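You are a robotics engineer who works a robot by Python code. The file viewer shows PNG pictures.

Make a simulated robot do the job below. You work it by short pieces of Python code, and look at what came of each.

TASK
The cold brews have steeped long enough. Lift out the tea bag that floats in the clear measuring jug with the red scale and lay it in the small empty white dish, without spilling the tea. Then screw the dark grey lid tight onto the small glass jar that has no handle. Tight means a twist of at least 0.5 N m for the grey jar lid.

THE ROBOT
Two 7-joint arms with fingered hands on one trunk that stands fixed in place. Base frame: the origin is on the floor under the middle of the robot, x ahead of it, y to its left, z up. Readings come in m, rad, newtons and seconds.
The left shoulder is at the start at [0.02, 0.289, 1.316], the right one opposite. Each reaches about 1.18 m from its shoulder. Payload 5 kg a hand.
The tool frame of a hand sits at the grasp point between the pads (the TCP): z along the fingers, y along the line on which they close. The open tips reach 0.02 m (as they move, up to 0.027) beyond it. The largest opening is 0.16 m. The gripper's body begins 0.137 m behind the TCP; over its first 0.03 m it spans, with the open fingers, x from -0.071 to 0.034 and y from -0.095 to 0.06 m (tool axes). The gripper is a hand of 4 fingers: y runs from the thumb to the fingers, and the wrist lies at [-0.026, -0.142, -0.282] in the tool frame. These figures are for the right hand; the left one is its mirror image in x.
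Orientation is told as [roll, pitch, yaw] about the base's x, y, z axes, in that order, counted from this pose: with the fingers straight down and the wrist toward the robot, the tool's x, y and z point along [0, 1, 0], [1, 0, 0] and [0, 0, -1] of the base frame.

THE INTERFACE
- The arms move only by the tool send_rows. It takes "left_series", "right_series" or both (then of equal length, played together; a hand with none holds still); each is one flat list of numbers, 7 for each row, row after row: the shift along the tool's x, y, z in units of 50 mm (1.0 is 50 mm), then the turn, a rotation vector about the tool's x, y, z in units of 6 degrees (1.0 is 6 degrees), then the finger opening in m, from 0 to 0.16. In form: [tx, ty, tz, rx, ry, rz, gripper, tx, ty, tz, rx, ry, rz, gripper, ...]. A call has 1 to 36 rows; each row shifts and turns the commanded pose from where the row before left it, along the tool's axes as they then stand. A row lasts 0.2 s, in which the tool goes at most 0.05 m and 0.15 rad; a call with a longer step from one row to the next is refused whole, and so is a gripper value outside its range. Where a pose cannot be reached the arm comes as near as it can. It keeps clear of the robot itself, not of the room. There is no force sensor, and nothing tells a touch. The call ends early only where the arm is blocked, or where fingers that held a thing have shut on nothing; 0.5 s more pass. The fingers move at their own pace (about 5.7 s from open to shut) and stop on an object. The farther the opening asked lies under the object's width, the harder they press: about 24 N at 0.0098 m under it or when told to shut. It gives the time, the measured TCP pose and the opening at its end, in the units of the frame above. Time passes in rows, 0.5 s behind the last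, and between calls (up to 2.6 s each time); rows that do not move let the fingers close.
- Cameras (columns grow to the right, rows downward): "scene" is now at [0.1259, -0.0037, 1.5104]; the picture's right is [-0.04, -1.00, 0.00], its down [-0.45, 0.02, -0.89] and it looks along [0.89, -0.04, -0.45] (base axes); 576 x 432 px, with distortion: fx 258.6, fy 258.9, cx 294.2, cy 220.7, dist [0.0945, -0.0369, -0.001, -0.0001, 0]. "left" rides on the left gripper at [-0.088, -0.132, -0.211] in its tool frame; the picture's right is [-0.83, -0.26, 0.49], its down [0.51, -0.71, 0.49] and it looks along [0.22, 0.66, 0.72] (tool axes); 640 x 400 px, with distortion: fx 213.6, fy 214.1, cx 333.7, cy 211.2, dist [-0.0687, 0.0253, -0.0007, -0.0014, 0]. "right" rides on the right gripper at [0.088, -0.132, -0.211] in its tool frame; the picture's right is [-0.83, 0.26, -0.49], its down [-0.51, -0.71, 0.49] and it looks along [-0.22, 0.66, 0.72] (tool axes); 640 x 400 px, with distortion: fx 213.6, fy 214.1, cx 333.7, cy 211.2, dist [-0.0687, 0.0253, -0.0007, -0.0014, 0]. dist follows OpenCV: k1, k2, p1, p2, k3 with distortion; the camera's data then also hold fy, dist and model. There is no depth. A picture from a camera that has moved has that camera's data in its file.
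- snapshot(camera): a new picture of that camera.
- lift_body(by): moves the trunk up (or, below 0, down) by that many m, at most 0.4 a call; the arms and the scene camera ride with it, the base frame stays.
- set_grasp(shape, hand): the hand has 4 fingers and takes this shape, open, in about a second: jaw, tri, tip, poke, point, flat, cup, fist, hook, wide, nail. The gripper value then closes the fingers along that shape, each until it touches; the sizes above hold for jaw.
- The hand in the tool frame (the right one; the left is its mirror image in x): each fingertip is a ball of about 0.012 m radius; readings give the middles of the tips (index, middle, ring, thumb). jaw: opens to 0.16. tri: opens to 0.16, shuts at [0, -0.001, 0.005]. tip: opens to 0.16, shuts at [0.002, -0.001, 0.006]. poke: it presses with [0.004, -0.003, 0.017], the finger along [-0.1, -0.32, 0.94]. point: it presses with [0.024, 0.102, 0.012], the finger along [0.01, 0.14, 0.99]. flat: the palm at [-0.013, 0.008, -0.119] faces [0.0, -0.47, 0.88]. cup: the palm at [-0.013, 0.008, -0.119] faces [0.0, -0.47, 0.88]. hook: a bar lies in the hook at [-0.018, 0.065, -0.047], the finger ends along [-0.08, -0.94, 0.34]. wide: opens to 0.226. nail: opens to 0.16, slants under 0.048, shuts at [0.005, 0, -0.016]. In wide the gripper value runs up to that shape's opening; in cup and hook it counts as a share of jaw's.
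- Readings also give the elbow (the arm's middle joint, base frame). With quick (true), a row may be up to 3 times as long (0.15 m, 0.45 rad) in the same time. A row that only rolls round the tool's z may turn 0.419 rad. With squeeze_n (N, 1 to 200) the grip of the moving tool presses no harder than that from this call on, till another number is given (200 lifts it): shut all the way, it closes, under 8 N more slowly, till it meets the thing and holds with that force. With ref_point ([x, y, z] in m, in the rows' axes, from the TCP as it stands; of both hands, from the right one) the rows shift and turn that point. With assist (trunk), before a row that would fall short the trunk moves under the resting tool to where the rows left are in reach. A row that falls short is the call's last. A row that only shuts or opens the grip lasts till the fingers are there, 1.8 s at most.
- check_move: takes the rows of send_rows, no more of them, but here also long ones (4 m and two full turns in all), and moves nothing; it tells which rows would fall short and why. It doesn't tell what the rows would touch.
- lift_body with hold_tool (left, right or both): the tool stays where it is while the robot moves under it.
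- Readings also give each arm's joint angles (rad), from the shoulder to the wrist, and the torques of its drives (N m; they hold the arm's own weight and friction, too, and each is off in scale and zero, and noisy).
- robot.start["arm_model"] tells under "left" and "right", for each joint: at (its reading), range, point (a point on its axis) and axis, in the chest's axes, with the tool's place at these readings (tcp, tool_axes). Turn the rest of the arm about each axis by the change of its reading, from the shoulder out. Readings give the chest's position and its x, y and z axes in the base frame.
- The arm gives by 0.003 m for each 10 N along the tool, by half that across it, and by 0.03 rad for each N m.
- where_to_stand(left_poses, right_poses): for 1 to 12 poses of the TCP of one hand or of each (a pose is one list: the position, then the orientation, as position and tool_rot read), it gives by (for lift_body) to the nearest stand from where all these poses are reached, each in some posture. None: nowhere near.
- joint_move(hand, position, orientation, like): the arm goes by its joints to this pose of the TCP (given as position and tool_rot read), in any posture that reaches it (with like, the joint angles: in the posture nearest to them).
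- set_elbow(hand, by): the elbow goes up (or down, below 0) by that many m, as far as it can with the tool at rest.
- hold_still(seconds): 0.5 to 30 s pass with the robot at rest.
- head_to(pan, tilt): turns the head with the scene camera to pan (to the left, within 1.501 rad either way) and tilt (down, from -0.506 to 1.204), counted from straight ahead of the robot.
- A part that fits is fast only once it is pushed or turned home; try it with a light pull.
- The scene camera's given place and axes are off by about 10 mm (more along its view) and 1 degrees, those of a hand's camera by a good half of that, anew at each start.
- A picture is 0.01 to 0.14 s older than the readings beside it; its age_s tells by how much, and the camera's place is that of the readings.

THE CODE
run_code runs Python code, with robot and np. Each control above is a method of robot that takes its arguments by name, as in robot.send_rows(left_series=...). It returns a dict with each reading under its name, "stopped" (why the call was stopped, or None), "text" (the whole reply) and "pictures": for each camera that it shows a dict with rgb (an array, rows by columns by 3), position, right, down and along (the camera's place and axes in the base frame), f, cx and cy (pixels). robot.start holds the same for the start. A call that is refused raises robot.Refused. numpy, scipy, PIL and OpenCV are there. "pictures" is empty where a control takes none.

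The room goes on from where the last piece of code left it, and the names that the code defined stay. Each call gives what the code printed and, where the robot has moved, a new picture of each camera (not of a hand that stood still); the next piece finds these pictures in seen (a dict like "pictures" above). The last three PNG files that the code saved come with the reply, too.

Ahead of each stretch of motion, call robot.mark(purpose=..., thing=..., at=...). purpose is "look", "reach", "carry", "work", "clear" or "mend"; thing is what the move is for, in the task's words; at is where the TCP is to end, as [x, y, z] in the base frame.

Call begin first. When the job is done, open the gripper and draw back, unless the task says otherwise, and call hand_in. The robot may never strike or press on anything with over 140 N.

Request:
begin()

```text
The code runs in /workdir/runs/start0.
time: 0.0
left_position: [0.8032, 0.3021, 1.1898]
left_tool_rot: [-0.002, 0.003, 0.002]
left_opening: 0.1595
left_shape: jaw
left_fingertips: [[-0.0111, 0.0917, 0.0047], [0.0192, 0.092, 0.0056], [0.0481, 0.093, 0.0001], [-0.0005, -0.0928, 0.0039]]
left_joint angles: [2.581, 0.054, -0.028, 1.59, 0.019, -0.339, -0.079]
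left_joint torques: [34.74, -3.19, -1.49, -26.87, 0.92, 2.83, -0.1]
left_elbow: [0.2864, 0.3152, 1.6781]
right_position: [0.5977, -0.2359, 1.1977]
right_tool_rot: [-0.001, 0.001, -0.001]
right_opening: 0.1596
right_shape: jaw
right_fingertips: [[0.0111, 0.0902, 0.0054], [-0.0191, 0.0922, 0.005], [-0.0483, 0.0931, -0.0001], [0.0003, -0.0925, 0.0034]]
right_joint angles: [2.976, -0.059, 0.033, 2.187, 0.122, -0.136, -0.054]
right_joint torques: [32.23, 1.29, -0.64, -20.63, 0.22, 3.67, 0.16]
right_elbow: [0.1295, -0.2629, 1.7499]
trunk travel left (down, up): [-0.318, 0.372]
chest position: [0.0084, 0.0001, 1.315]
chest axes: [[1.0, 0.0002, -0.007], [-0.0002, 1.0, -0.0005], [0.007, 0.0005, 1.0]]
head pan, tilt: [-0.042, 0.457]
at 0 s; pictures: scene, right, left
```

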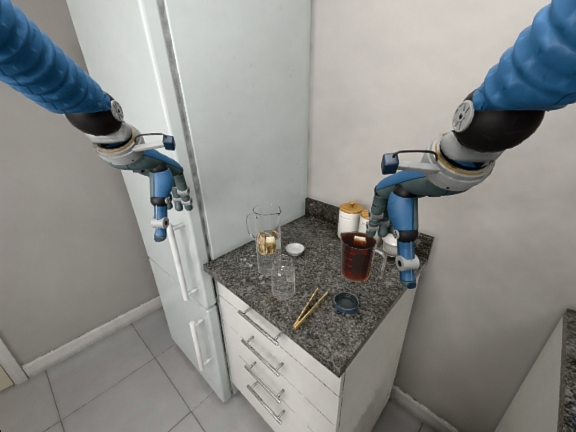

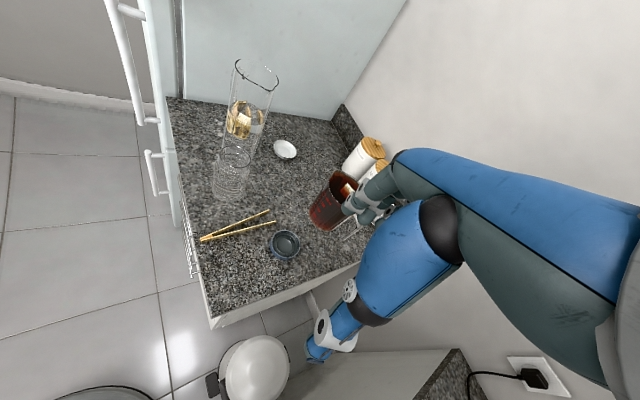

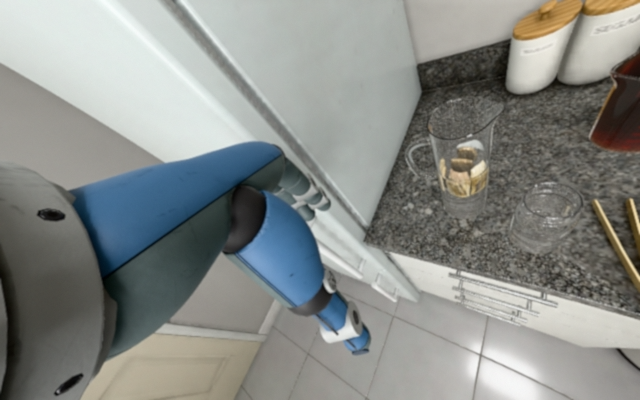

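```python
from PIL import Image
import cv2, json
print(robot.start.keys())
P=robot.start['pictures']
for k,v in P.items():
    print(k,{a:(b if a!='rgb' else b.shape) for a,b in v.items()})
print(robot.start['arm_model'])
def crop(p,box,s,name):
    im=Image.fromarray(p['rgb']).crop(box)
    im=im.resize((im.width*s,im.height*s),Image.BICUBIC); im.save(name)
crop(P['scene'],(200,180,440,380),5,'a.png')
crop(P['right'],(160,40,420,340),4,'b.png')
crop(P['left'],(360,0,640,320),4,'c.png')
```

```text
dict_keys(['stopped', 'text', 'time', 'left_position', 'left_tool_rot', 'left_opening', 'left_shape', 'left_fingertips', 'left_joint angles', 'left_joint torques', 'left_elbow', 'right_position', 'right_tool_rot', 'right_opening', 'right_shape', 'right_fingertips', 'right_joint angles', 'right_joint torques', 'right_elbow', 'trunk travel left (down, up)', 'chest position', 'chest axes', 'head pan, tilt', 'pictures', 'arm_model'])
scene {'position': array([ 0.1259, -0.0037,  1.5104]), 'right': array([-4.140e-02, -9.991e-01,  8.000e-04]), 'down': array([-0.4471,  0.0179, -0.8943]), 'along': array([ 0.8935, -0.0374, -0.4475]), 'f': 258.6, 'cx': 294.2, 'cy': 220.7, 'fy': 258.9, 'dist': array([ 0.0945, -0.0369, -0.001 , -0.0001,  0.    ]), 'model': 'radial', 'age_s': 0.101, 'rgb': (432, 576, 3)}
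right {'position': array([ 0.4649, -0.1476,  1.4083]), 'right': array([ 0.2582, -0.8348,  0.4863]), 'down': array([-0.71  , -0.5053, -0.4905]), 'along': array([ 0.6552, -0.2186, -0.7232]), 'f': 213.6, 'cx': 333.7, 'cy': 211.2, 'fy': 214.1, 'dist': array([-0.0687,  0.0253, -0.0007, -0.0014,  0.    ]), 'model': 'radial', 'age_s': 0.091, 'rgb': (400, 640, 3)}
left {'position': array([0.6712, 0.2137, 1.4015]), 'right': array([-0.2596, -0.8349, -0.4853]), 'down': array([-0.7085,  0.5062, -0.4917]), 'along': array([ 0.6562,  0.2162, -0.7229]), 'f': 213.6, 'cx': 333.7, 'cy': 211.2, 'fy': 214.1, 'dist': array([-0.0687,  0.0253, -0.0007, -0.0014,  0.    ]), 'model': 'radial', 'age_s': 0.099, 'rgb': (400, 640, 3)}
{'left': {'at': [2.58082, 0.05463, -0.0274, 1.59087, 0.01937, -0.3379, -0.07889], 'range': [[-1.15192, 2.96706], [-0.40143, 2.56563], [-2.56563, 2.56563], [0.03491, 2.51327], [-2.86234, 2.86234], [-2.00713, 2.00713], [-3.00197, 3.00197]], 'point': [[0.0108, 0.2076, 0.0011], [0.0108, 0.2884, 0.0011], [0.0812, 0.2957, 0.1151], [0.275, 0.3136, 0.3627], [0.4046, 0.319, 0.3199], [0.6401, 0.3265, 0.1673], [0.6737, 0.3265, 0.1238]], 'axis': [[0.0, -1.0, -0.0005], [-0.8506, -0.0003, 0.5259], [-0.5251, -0.0542, -0.8493], [-0.052, 0.9981, -0.0315], [-0.8388, -0.0265, 0.5438], [0.0625, -0.9969, 0.0478], [-0.612, -0.0005, 0.7909]], 'slides': [False, False, False, False, False, False, False], 'tcp': [0.7861, 0.3002, -0.1129], 'tool_axes': [[-0.0002, 1.0, 0.0005], [0.9999, 0.0002, 0.0128], [0.0128, 0.0005, -0.9999]]}, 'right': {'at': [2.97509, -0.06004, 0.03351, 2.18672, 0.12165, -0.13631, -0.05411], 'range': [[-1.15192, 2.96706], [-0.40143, 2.56563], [-2.56563, 2.56563], [0.03491, 2.51327], [-2.86234, 2.86234], [-2.00713, 2.00713], [-3.00197, 3.00197]], 'point': [[0.0108, -0.2089, 0.0009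], [0.0108, -0.2897, 0.0009], [0.0321, -0.2817, 0.1331], [0.1158, -0.2619, 0.4361], [0.2343, -0.2605, 0.3682], [0.4346, -0.2625, 0.1715], [0.4683, -0.2625, 0.128]], 'axis': [[0.0, -1.0, -0.0005], [0.9873, 0.0001, -0.1588], [0.1585, 0.0595, 0.9856], [-0.0425, 0.9977, -0.0534], [0.7136, -0.0071, -0.7005], [-0.0427, -0.9985, -0.0334], [0.612, 0.0003, -0.7909]], 'slides': [False, False, False, False, False, False, False], 'tcp': [0.5807, -0.236, -0.1086], 'tool_axes': [[0.0, 1.0, 0.0003], [0.9999, 0.0, 0.0128], [0.0128, 0.0003, -0.9999]]}}
at 0 s; pictures: a.png, b.png, c.png
```

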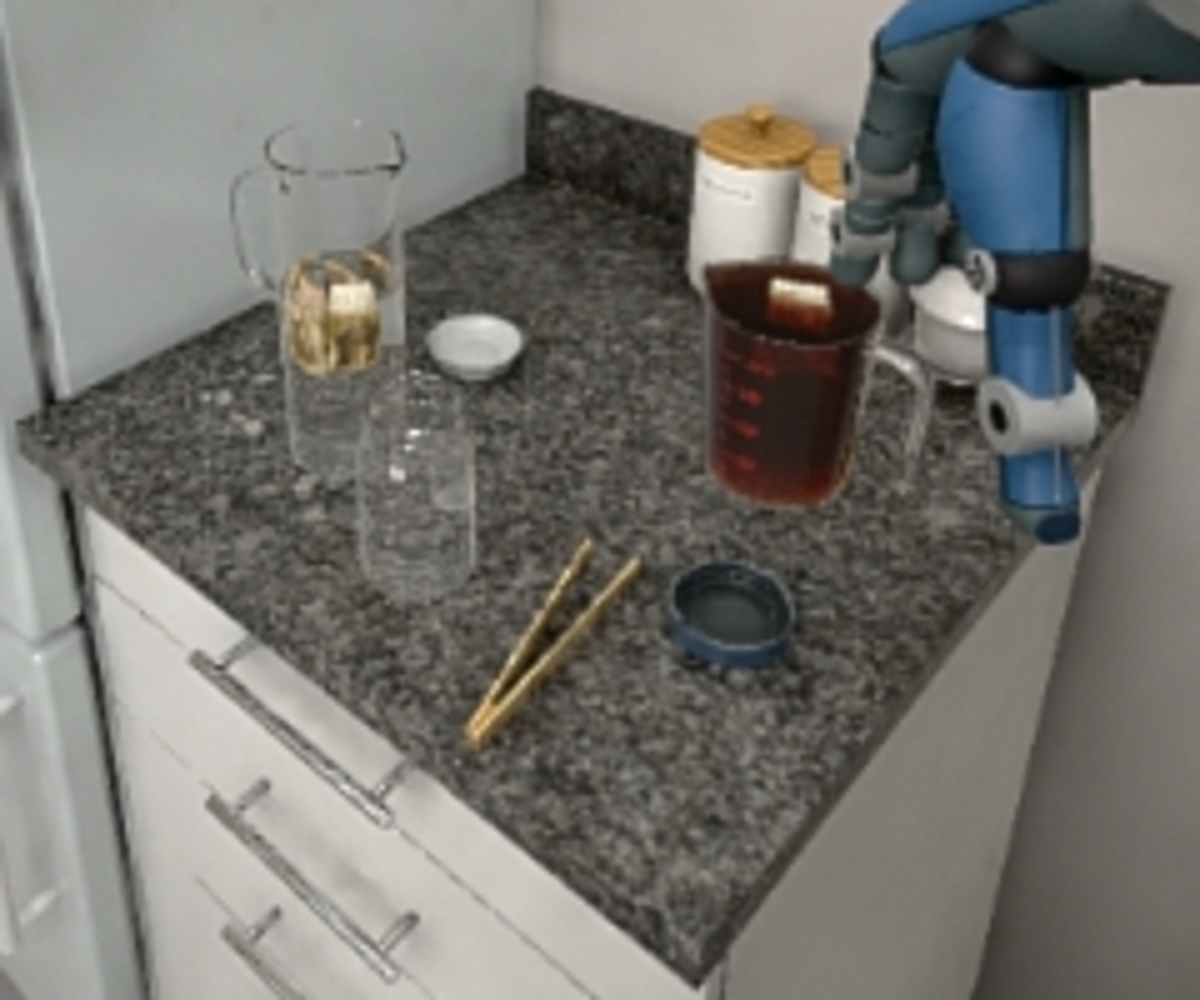

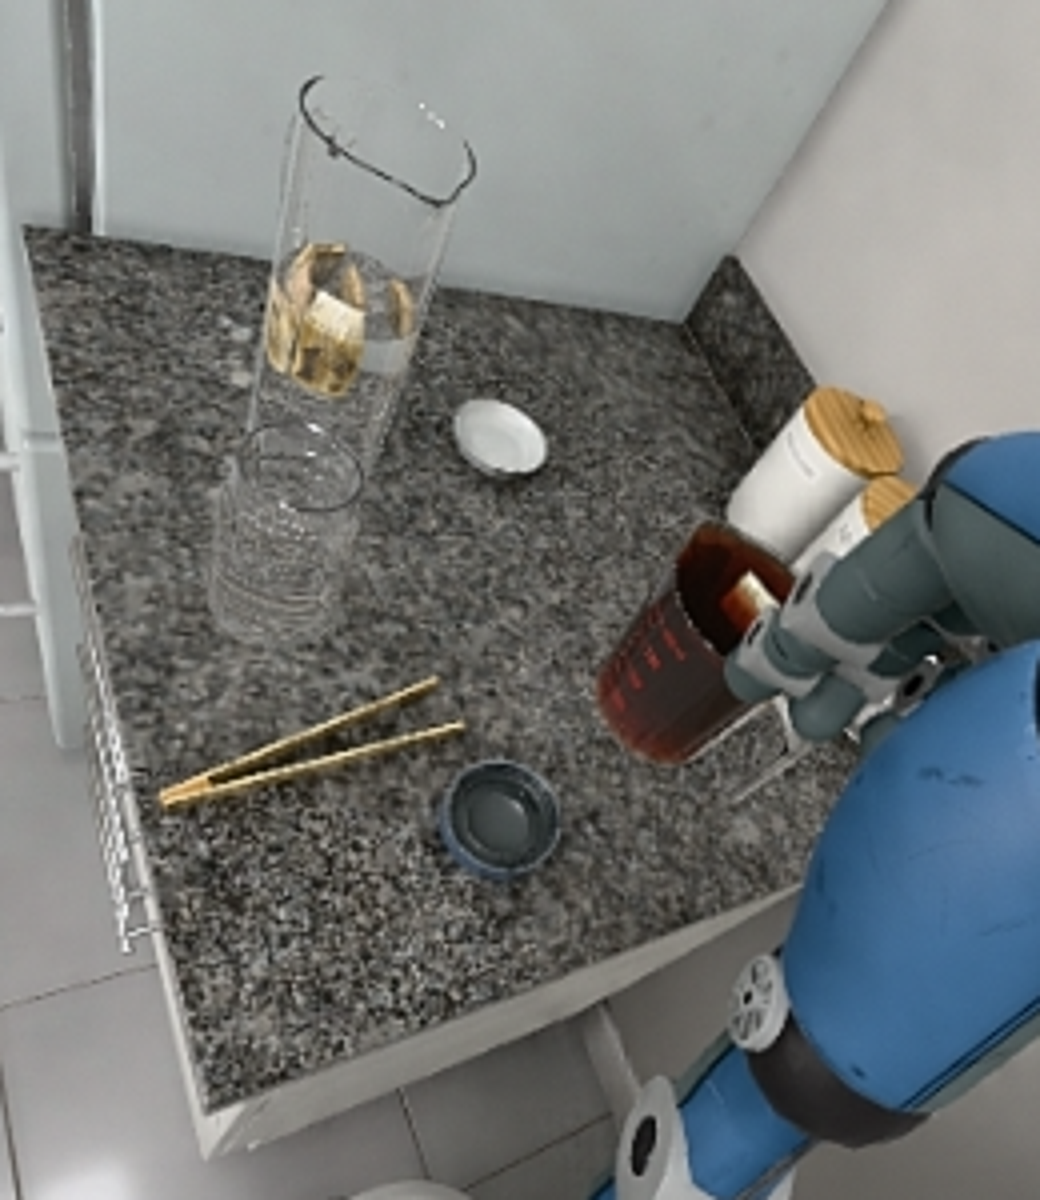

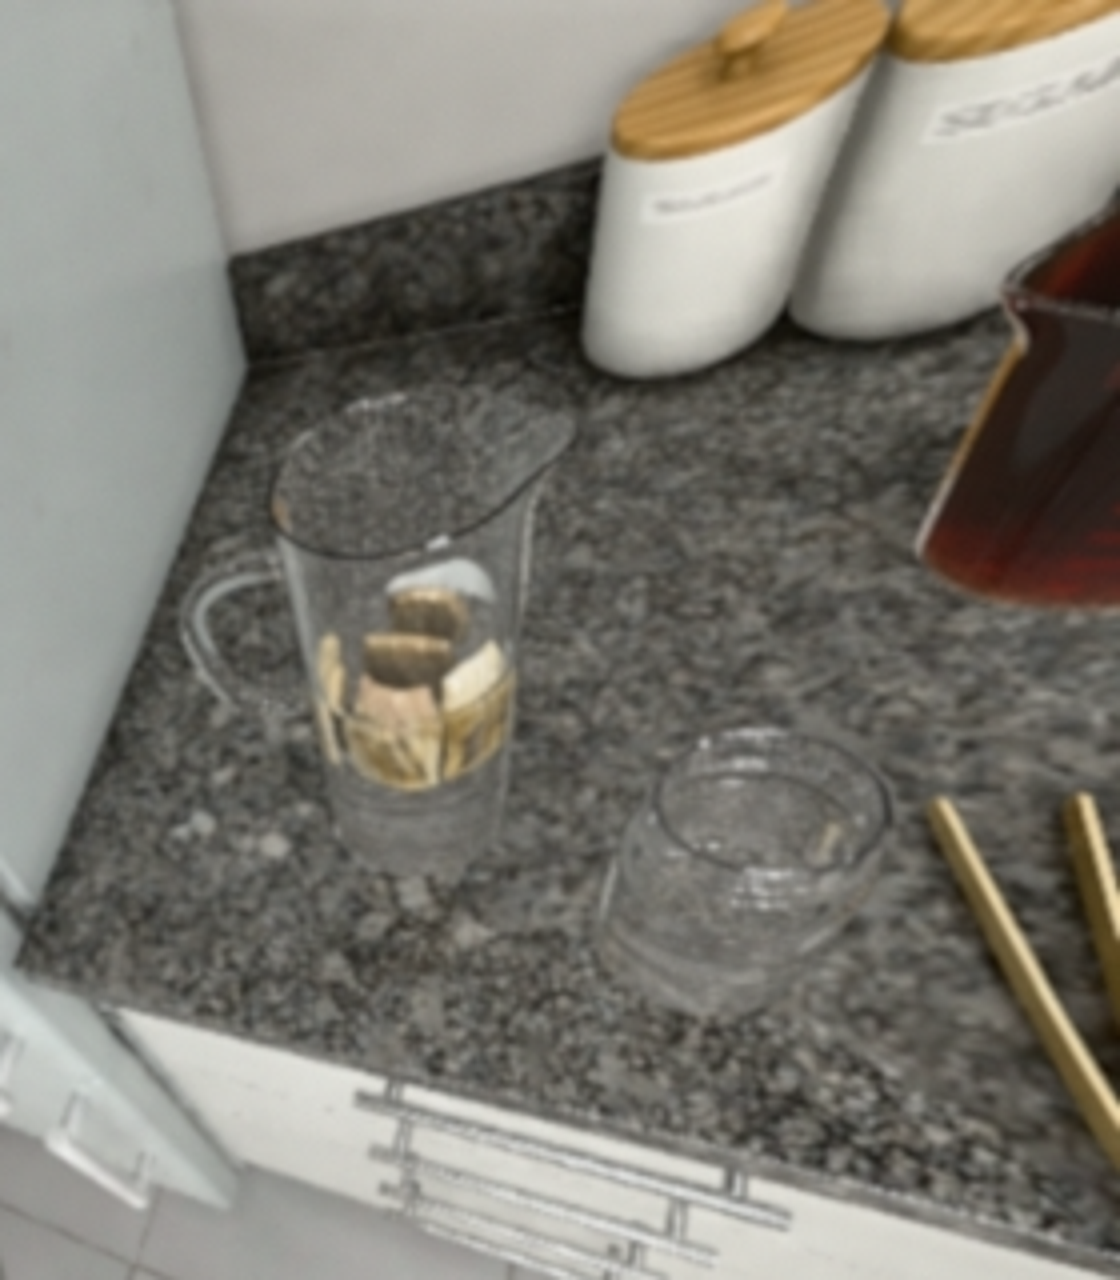

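```python
from scipy.spatial.transform import Rotation as Rot
from scipy.optimize import least_squares
def Kof(p): return np.array([[p['f'],0,p['cx']],[0,p['fy'],p['cy']],[0,0,1.]])
def Rof(p):
    M=np.array([p['right'],p['down'],p['along']]).T
    u,s,vt=np.linalg.svd(M); return u@vt
def ray(p,uv):
    n=cv2.undistortPointsIter(np.array([[uv]],float),Kof(p),np.array(p['dist'],float),None,None,(3,100,1e-9))[0,0]
    d=Rof(p)@np.array([n[0],n[1],1]); return np.array(p['position'],float),d/np.linalg.norm(d)
def proj(p,X):
    X=np.atleast_2d(np.array(X,float)); Xc=(X-p['position'])@Rof(p)
    uv,_=cv2.projectPoints(Xc,np.zeros(3),np.zeros(3),Kof(p),np.array(p['dist'],float)); return uv[:,0]
def onz(p,uv,z):
    o,d=ray(p,uv); return o+d*(z-o[2])/d[2]
def tri(obs):
    A=np.zeros((3,3));b=np.zeros(3);R=[]
    for p,uv in obs:
        o,d=ray(p,uv);M=np.eye(3)-np.outer(d,d);A+=M;b+=M@o;R.append((M,o))
    X=np.linalg.solve(A,b); return X,[round(float(np.linalg.norm(M@(X-o))),4) for M,o in R]
def snap(cam,n=1):
    acc=[]
    for i in range(n):
        r=robot.snapshot(camera=cam); p=r['pictures'][cam]; acc.append(p['rgb'].astype(float))
    p=dict(p); p['rgb']=np.clip(np.mean(acc,0)+.5,0,255).astype(np.uint8); p['time']=r.get('time'); return p
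from PIL import ImageDraw
def crop(p,box,s,name,pts=None,gain=1.0,grid=10,curves=None):
    a=p['rgb']
    if gain!=1: a=(255*(a/255.)**(1/gain)).astype(np.uint8)
    im=Image.fromarray(a).crop(box)
    im=im.resize((im.width*s,im.height*s),Image.LANCZOS); d=ImageDraw.Draw(im)
    f=lambda u,v:((u-box[0]+.5)*s,(v-box[1]+.5)*s)
    if grid:
        for u in range((box[0]//grid+1)*grid,box[2],grid):
            x,_=f(u,0); d.line([x,0,x,8],fill=(255,255,0)); d.text((x-8,9),str(u),fill=(255,255,0))
        for v in range((box[1]//grid+1)*grid,box[3],grid):
            _,y=f(0,v); d.line([0,y,8,y],fill=(255,255,0)); d.text((10,y-5),str(v),fill=(255,255,0))
    if pts is not None:
        for u,v in pts:
            x,y=f(u,v); d.ellipse([x-1.5,y-1.5,x+1.5,y+1.5],fill=(0,255,0))
    im.save(name); return im
np.set_printoptions(precision=4,suppress=True)
S0=snap('scene',1); print(S0['time'])
S0=snap('scene',1); print(S0['time'])
```

```text
None
None
at 0 s; pictures: none, as the robot has not moved
```

```python
a=snap('scene');b=snap('scene');print(np.abs(a['rgb'].astype(int)-b['rgb']).mean())
S0=snap('scene',6);R0=snap('right',6);L0=snap('left',6)
crop(S0,(320,210,420,320),11,'a.png',gain=1.3)
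crop(R0,(260,150,390,275),9,'b.png',gain=1.3)
crop(S0,(235,195,335,335),9,'c.png',gain=1.2)
```

```text
0.811321159122085
at 0 s; pictures: a.png, b.png, c.png
```

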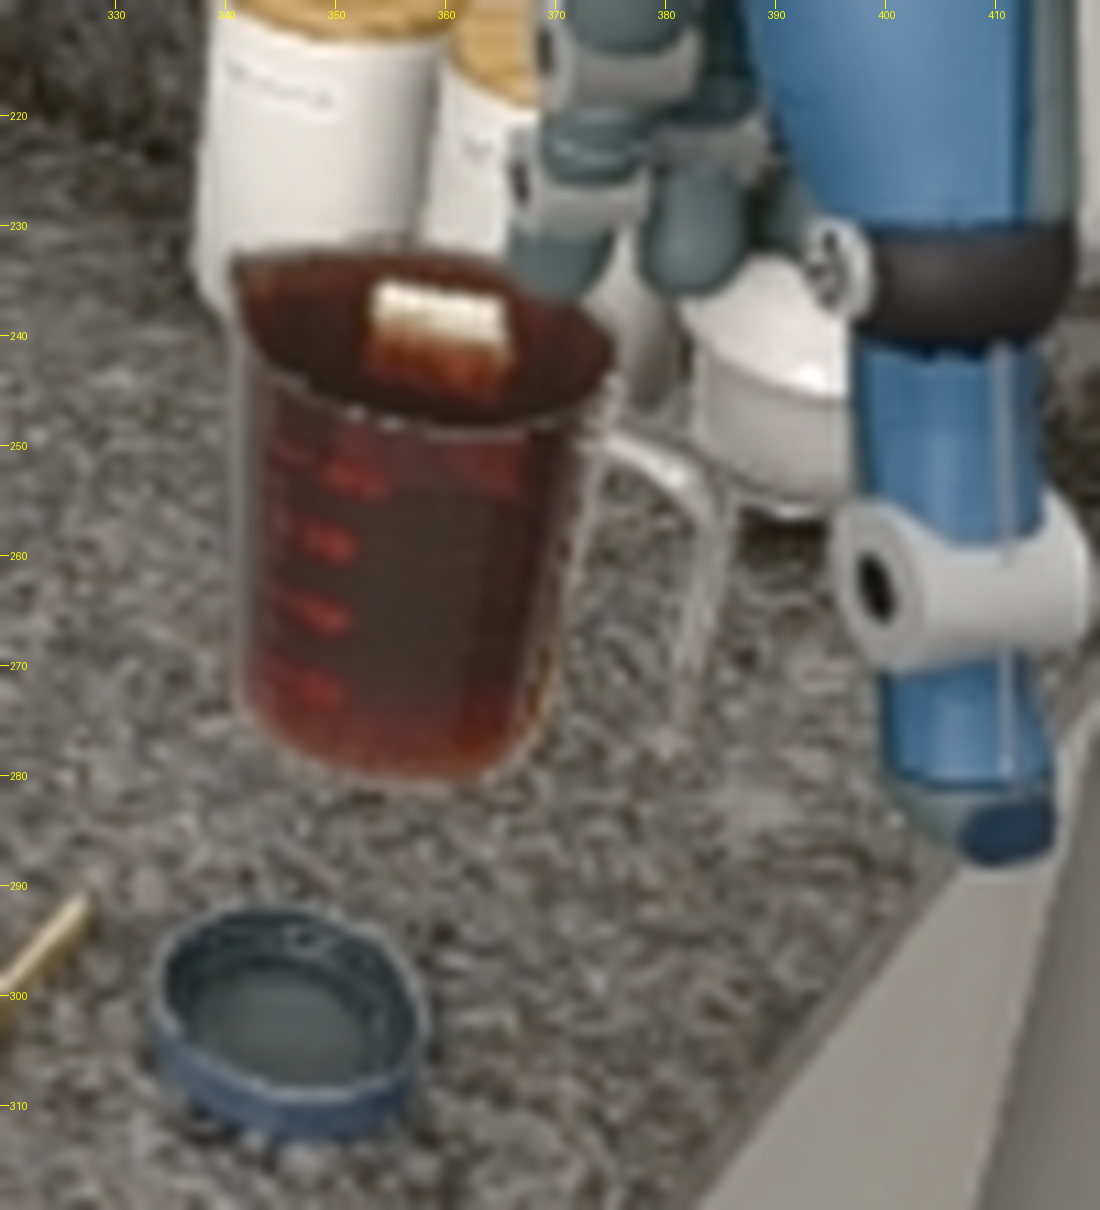

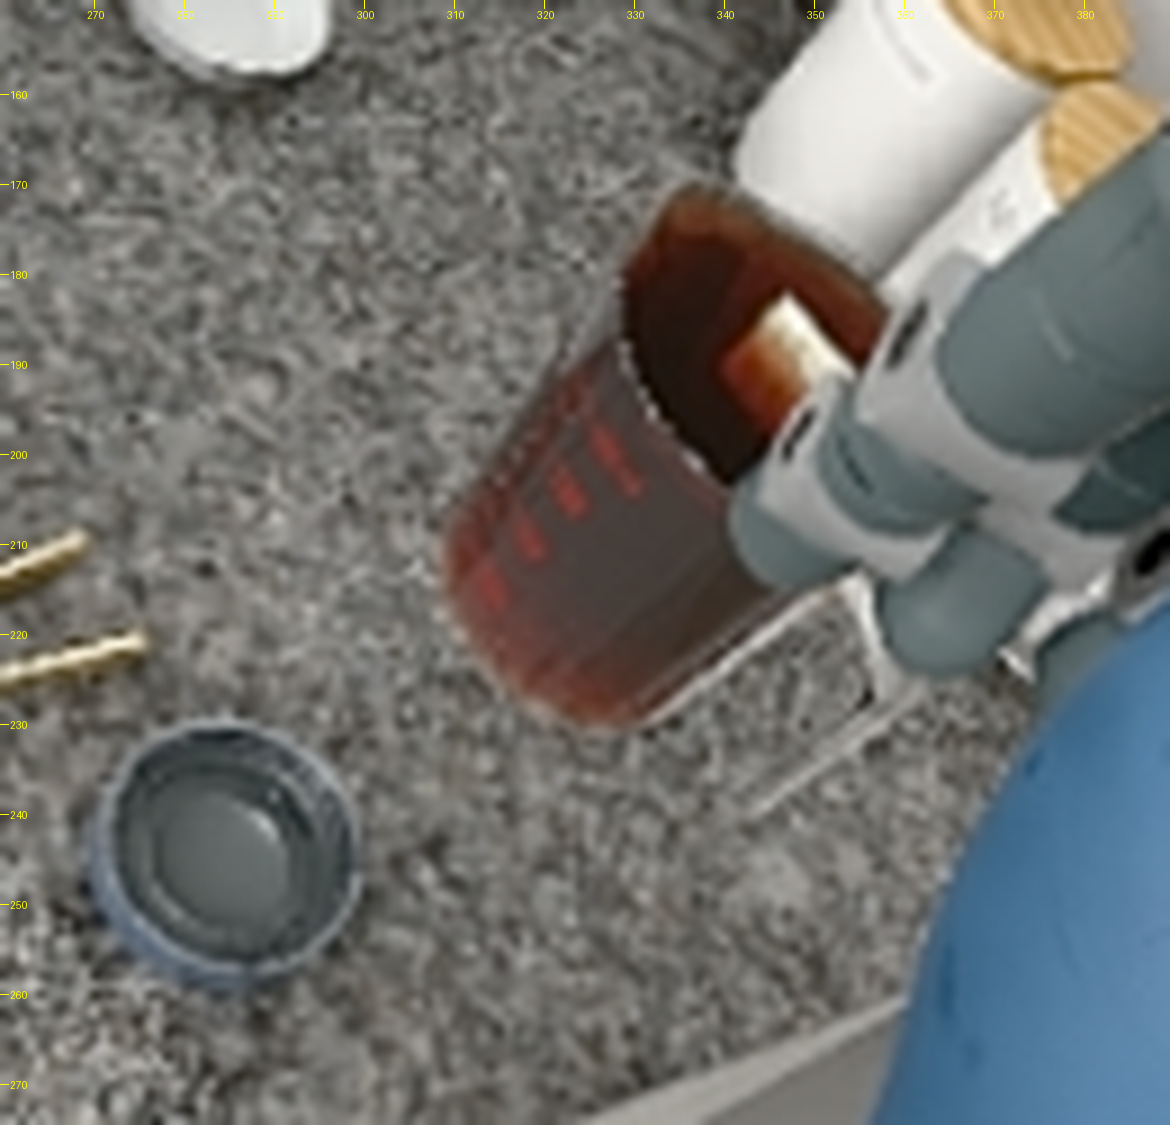

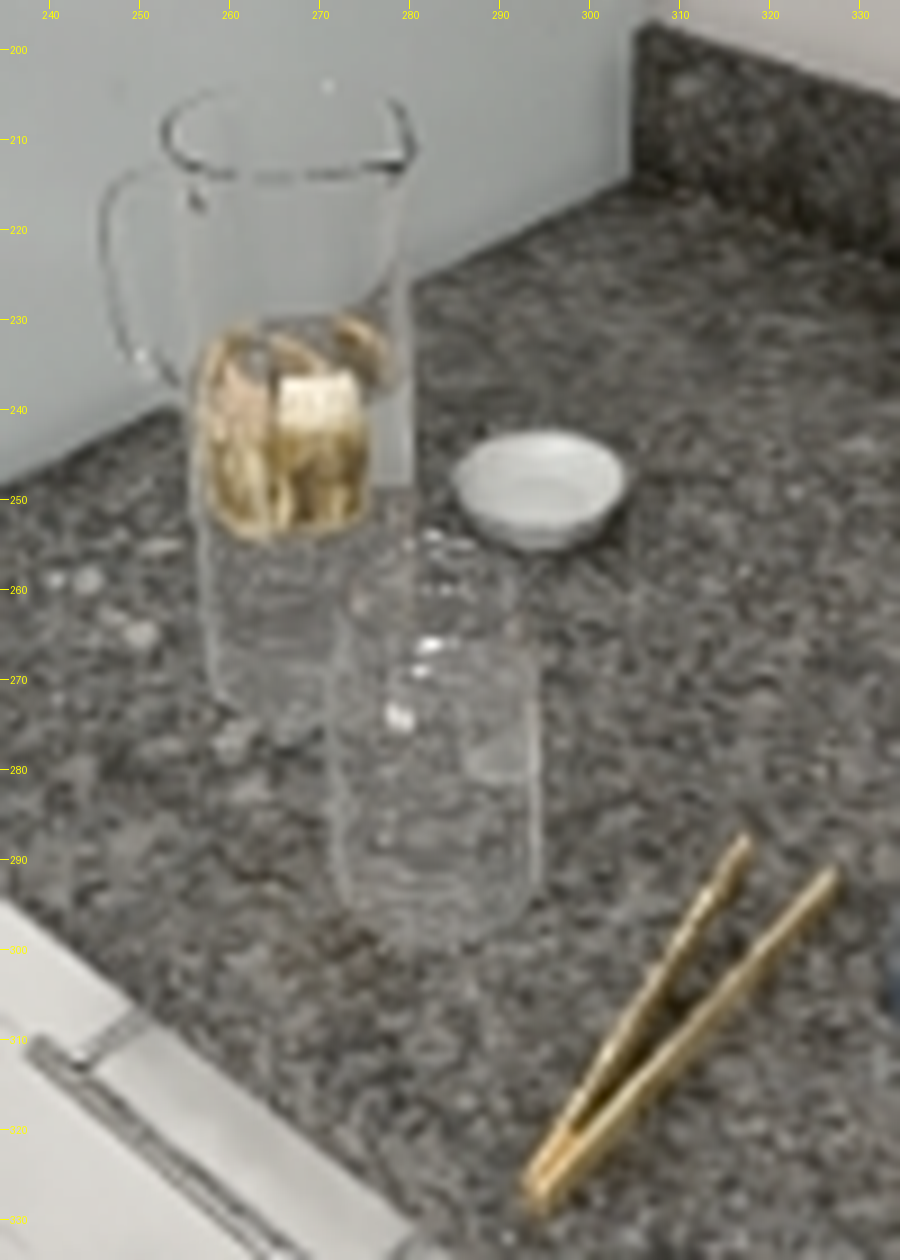

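```python
def A(x,y): return (200+x/5-.5,180+y/5-.5)
def B(x,y): return (160+x/4-.5,40+y/4-.5)
def C(x,y): return (360+x/4-.5,y/4-.5)
pts={
'tong1':[(S0,(317,288)),(R0,(268.3,209.7)),(L0,C(940,803))],
'tong2':[(S0,(327,291.5)),(R0,(275,221)),(L0,C(1080,798))],
'tongend':[(S0,(294,328)),(R0,B(163,798))],
'lid':[(S0,(345.8,300.7)),(R0,(285.3,243.6))],
'dish':[(S0,(294.5,248)),(R0,B(501,436))],
'bagL':[(S0,(354,235.7)),(R0,(346.8,182.5))],
'cornerNear':[(S0,A(697,985)),(R0,B(208,1112))],
'cornerLeft':[(S0,A(18,422)),(R0,B(24,228)),(L0,C(15,965))],
'cornerBack':[(S0,A(527,175)),(R0,B(683,322)),(L0,C(247,372))],
'splashTop':[(S0,A(535,87)),(R0,B(733,255)),(L0,C(230,257))],
'knob':[(S0,A(760,113)),(R0,B(873,410)),(L0,C(752,28))],
'jartop':[(R0,B(300,467)),(L0,C(772,802))],
'spout':[(S0,(340.5,233)),(R0,(335,170)),(L0,C(1005,290))],
'pitchspout':[(S0,(279,213)),(R0,B(442,203)),(L0,C(575,425))],
}
for k,o in pts.items(): print(k,*tri(o), tri(o[-2:])[0])
crop(R0,(200,50,310,215),8,'a.png',gain=1.2)
crop(L0,(490,160,610,270),10,'b.png',gain=1.2)
```

```text
tong1 [ 0.8052 -0.1165  0.9084] [0.0084, 0.0088, 0.0005] [ 0.808  -0.1234  0.8963]
tong2 [ 0.7849 -0.1469  0.9092] [0.0087, 0.0095, 0.0014] [ 0.7875 -0.1548  0.895 ]
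tongend [ 0.6478 -0.03    0.9086] [0.0056, 0.0056] [ 0.6478 -0.03    0.9086]
lid [ 0.7261 -0.1958  0.9289] [0.0082, 0.0082] [ 0.7261 -0.1958  0.9289]
dish [ 1.0655 -0.0504  0.9014] [0.0086, 0.0086] [ 1.0655 -0.0504  0.9014]
bagL [ 0.8993 -0.253   1.0572] [0.0091, 0.0091] [ 0.8993 -0.253   1.0572]
cornerNear [ 0.5248 -0.1352  0.8864] [0.0068, 0.0068] [ 0.5248 -0.1352  0.8864]
cornerLeft [0.9821 0.3148 0.8923] [0.007, 0.0064, 0.0011] [0.9879 0.3172 0.8803]
cornerBack [ 1.4346 -0.1269  0.8854] [0.0105, 0.0087, 0.0033] [ 1.4493 -0.1346  0.8725]
splashTop [ 1.4389 -0.1355  0.9888] [0.0119, 0.0104, 0.0016] [ 1.4542 -0.1443  0.9775]
knob [ 1.1618 -0.3063  1.0703] [0.0108, 0.0101, 0.0028] [ 1.1734 -0.3191  1.0599]
jartop [ 0.7986 -0.0053  1.0257] [0.0003, 0.0003] [ 0.7986 -0.0053  1.0257]
spout [ 0.9407 -0.2147  1.0416] [0.01, 0.0102, 0.0006] [ 0.9468 -0.2246  1.0307]
pitchspout [0.9029 0.0047 1.1495] [0.0094, 0.0071, 0.0033] [ 0.9055 -0.0015  1.1464]
at 0 s; pictures: a.png, b.png
```

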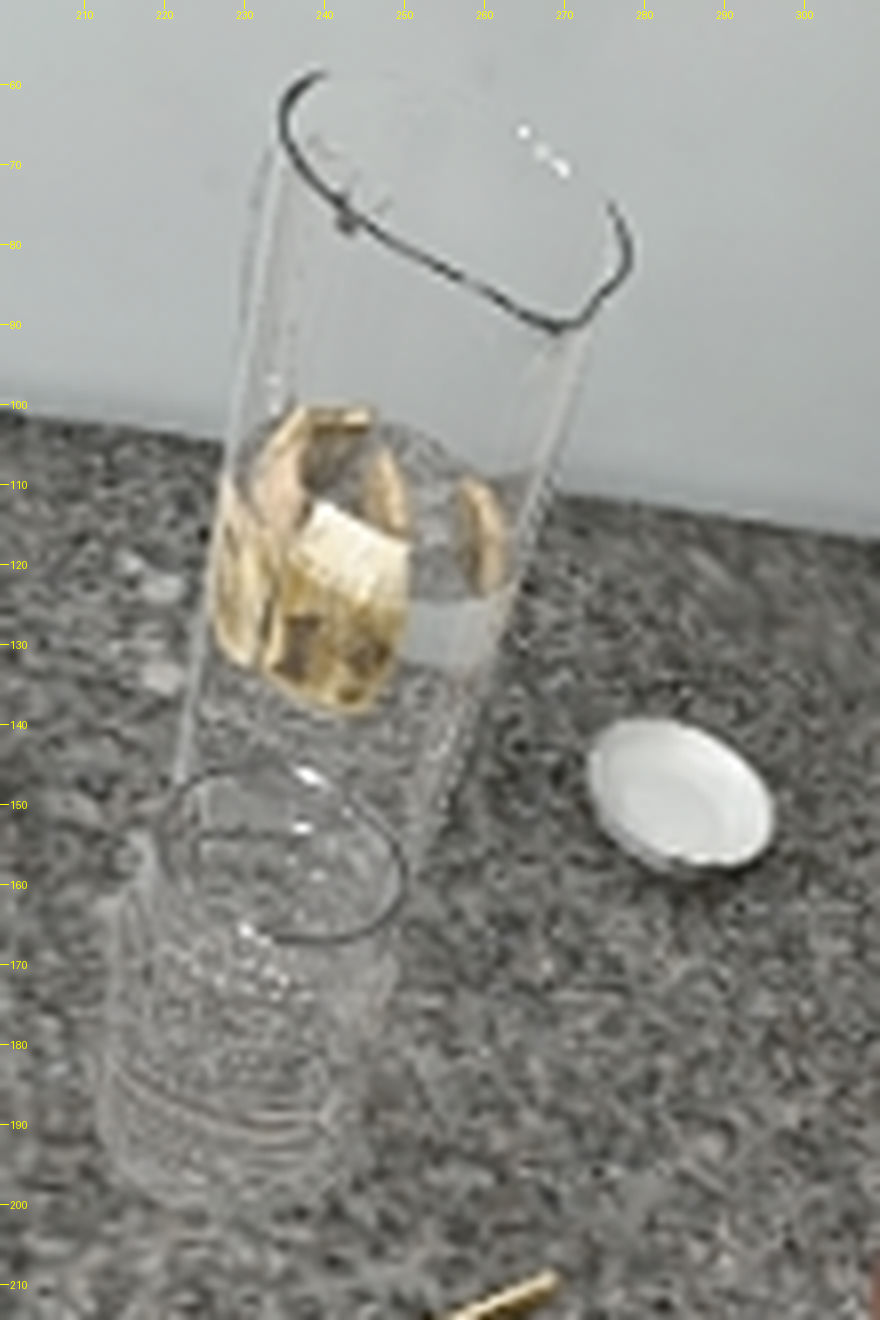

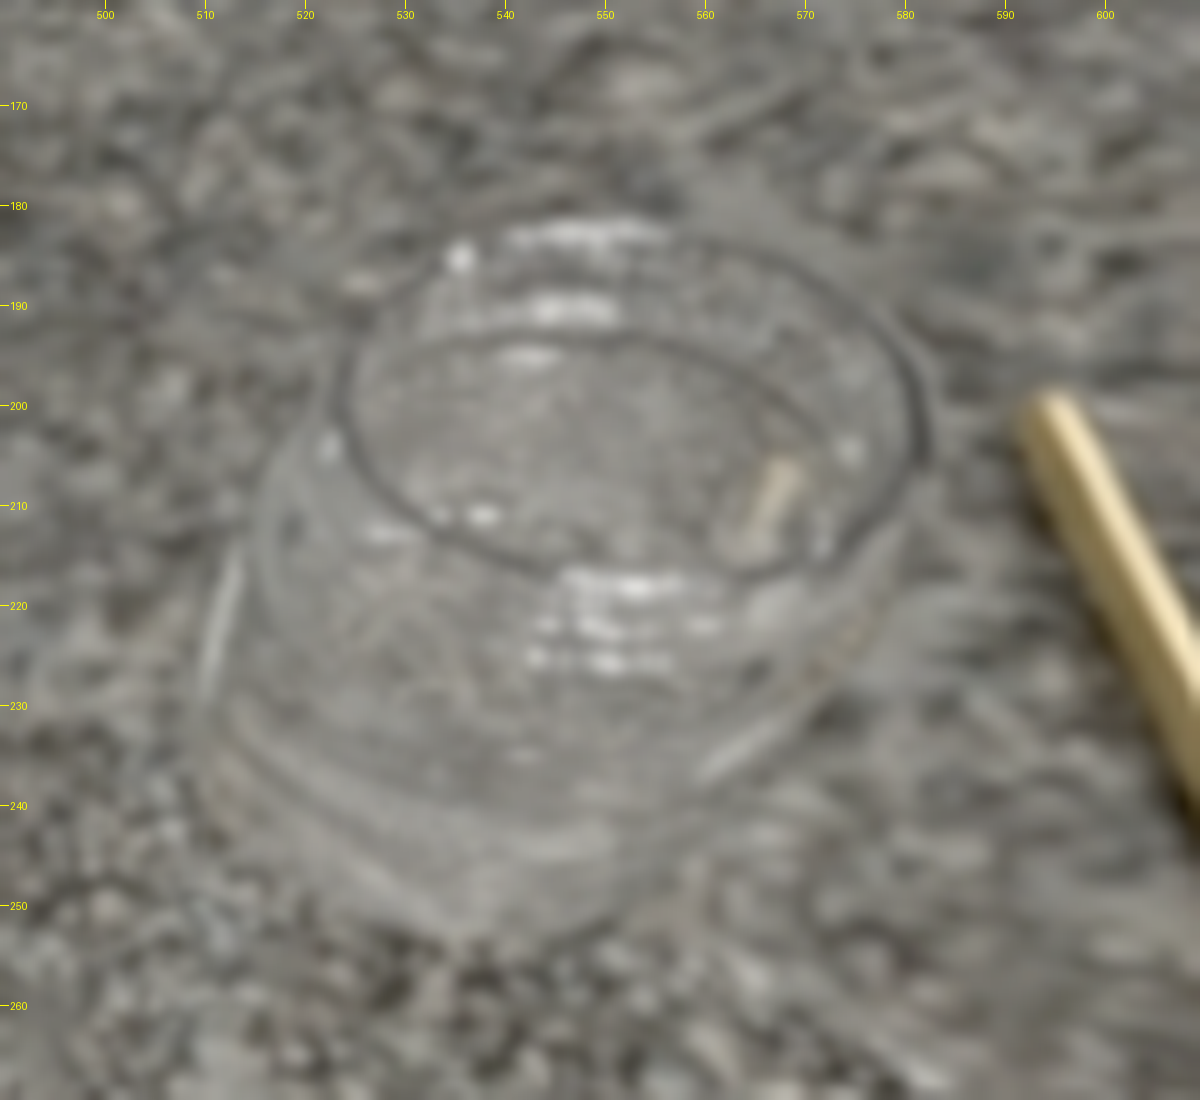

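```python
def ortho(p,z,x0=0.48,x1=1.5,y0=-0.62,y1=0.35,res=0.002):
    xs=np.arange(x1,x0,-res); ys=np.arange(y1,y0,-res)
    X,Y=np.meshgrid(xs,ys,indexing='ij'); Pn=np.stack([X,Y,np.full_like(X,z)],-1).reshape(-1,3)
    uv=fproj(p,Pn).reshape(len(xs),len(ys),2).astype(np.float32)
    return cv2.remap(p['rgb'],uv[...,0],uv[...,1],cv2.INTER_CUBIC)
def fproj(p,X):
    Xc=(np.atleast_2d(X)-p['position'])@Rof(p); z=Xc[:,2]; bad=z<0.01
    x=Xc[:,0]/z;y=Xc[:,1]/z;r2=x*x+y*y;k1,k2,p1,p2,k3=p['dist']
    c=1+k1*r2+k2*r2*r2
    u=p['f']*(x*c+2*p1*x*y+p2*(r2+2*x*x))+p['cx'];v=p['fy']*(y*c+p1*(r2+2*y*y)+2*p2*x*y)+p['cy']
    o=np.stack([u,v],1); o[bad|(r2>(2.2 if k2<0 else 9))]=-100; return o
o=[ortho(p,0.885) for p in (S0,R0,L0)]
Image.fromarray(np.hstack(o)).save('a.png')
```

```text
at 0 s; pictures: a.png
```

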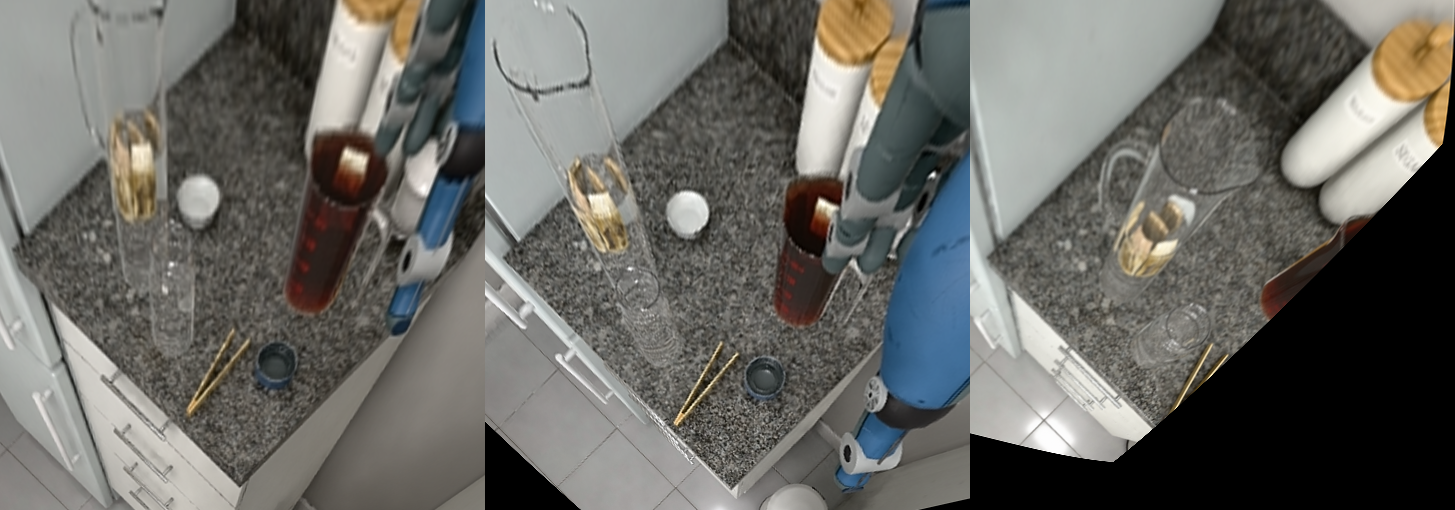

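```python
CAL={'scene':np.zeros(6),'right':np.zeros(6),'left':np.zeros(6)}; ZT=0.885
S0['cam']='scene';R0['cam']='right';L0['cam']='left'
_snap=snap
def snap(cam,n=4):
    p=_snap(cam,n);p['cam']=cam;return p
def cor(p,cal=None,own=None):
    c=(cal or CAL)[p['cam']]+(p.get('own',np.zeros(6)) if own is None else own); R=Rof(p); q=dict(p)
    R2=R@Rot.from_rotvec(c[3:]).as_matrix(); q['position']=np.array(p['position'])+R@c[:3]
    q['right'],q['down'],q['along']=R2.T; return q
poly=np.array([[0.53,-0.135],[0.98,0.31],[1.43,-0.13],[0.98,-0.58]],np.float32)
def match(pa,pb,search=18,res=0.002,half=14,step=12,thr=0.6):
    a,b=cor(pa),cor(pb)
    def g(p):
        o=ortho(p,ZT,res=res).astype(np.float32).mean(2)
        return cv2.GaussianBlur(o,(0,0),1.0)-cv2.GaussianBlur(o,(0,0),5),o
    (ga,oa),(gb,ob)=g(a),g(b); out=[]
    m=half+search
    for i in range(m,ga.shape[0]-m,step):
        for j in range(m,ga.shape[1]-m,step):
            X=np.array([1.5-i*res,0.35-j*res,ZT])
            if cv2.pointPolygonTest(poly,(float(X[0]),float(X[1])),True)<0.035: continue
            t=ga[i-half:i+half+1,j-half:j+half+1]; raw=oa[i-half:i+half+1,j-half:j+half+1]
            if raw.min()<3 or t.std()<2 or np.percentile(raw,97)>175: continue
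            r=cv2.matchTemplate(gb[i-m:i+m+1,j-m:j+m+1],t,cv2.TM_CCOEFF_NORMED)
            _,mx,_,(x,y)=cv2.minMaxLoc(r)
            if mx<thr or x in(0,2*search) or y in (0,2*search): continue
            dx=.5*(r[y,x-1]-r[y,x+1])/(r[y,x-1]-2*mx+r[y,x+1]);dy=.5*(r[y-1,x]-r[y+1,x])/(r[y-1,x]-2*mx+r[y+1,x])
            X2=X-np.array([(y+dy-search)*res,(x+dx-search)*res,0])
            out.append((pa,fproj(a,X)[0],pb,fproj(b,X2)[0],X,X2-X,mx))
    return out
M1=match(R0,S0);M2=match(R0,L0);M3=match(L0,S0)
for M in (M1,M2,M3):
    print(len(M),np.median([m[5] for m in M],0),np.std([m[5] for m in M],0))
crop(R0,(290,140,450,380),5,'a.png',gain=1.2)
crop(L0,(260,140,400,380),5,'b.png',gain=1.2)
R0m=np.array([[0,1,0],[1,0,0],[0,0,-1.]])
def Rtool(rpy): return Rot.from_euler('xyz',rpy).as_matrix()@R0m
def rpy(R): return Rot.from_matrix(R@R0m.T).as_euler('xyz')
def tipsW(r,h): return np.array(r[h+'_position'])+np.array(r[h+'_fingertips'])@Rtool(r[h+'_tool_rot']).T
st=robot.start
def ball(p,X,r=0.012,n=24):
    d=X-p['position'];d/=np.linalg.norm(d);a=np.cross(d,[0.3,0.2,1]);a/=np.linalg.norm(a);b=np.cross(d,a)
    t=np.linspace(0,2*np.pi,n,endpoint=False)[:,None];return fproj(p,X+r*(a*np.cos(t)+b*np.sin(t)))
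crop(R0,(290,170,420,380),6,'a.png',gain=1.2,pts=np.vstack([ball(R0,X) for X in tipsW(st,'right')]))
crop(L0,(260,160,400,380),6,'b.png',gain=1.2,pts=np.vstack([ball(L0,X) for X in tipsW(st,'left')]))
crop(S0,(140,180,430,300),6,'c.png',gain=1.2,pts=np.vstack([ball(S0,X) for h in ('left','right') for X in tipsW(st,h)]))
```

```text
290 [0.0227 0.0105 0.    ] [0.0074 0.0043 0.    ]
153 [0.002  0.0007 0.    ] [0.0073 0.005  0.    ]
151 [0.0194 0.0105 0.    ] [0.002  0.0013 0.    ]
at 0 s; pictures: a.png, b.png, c.png
```

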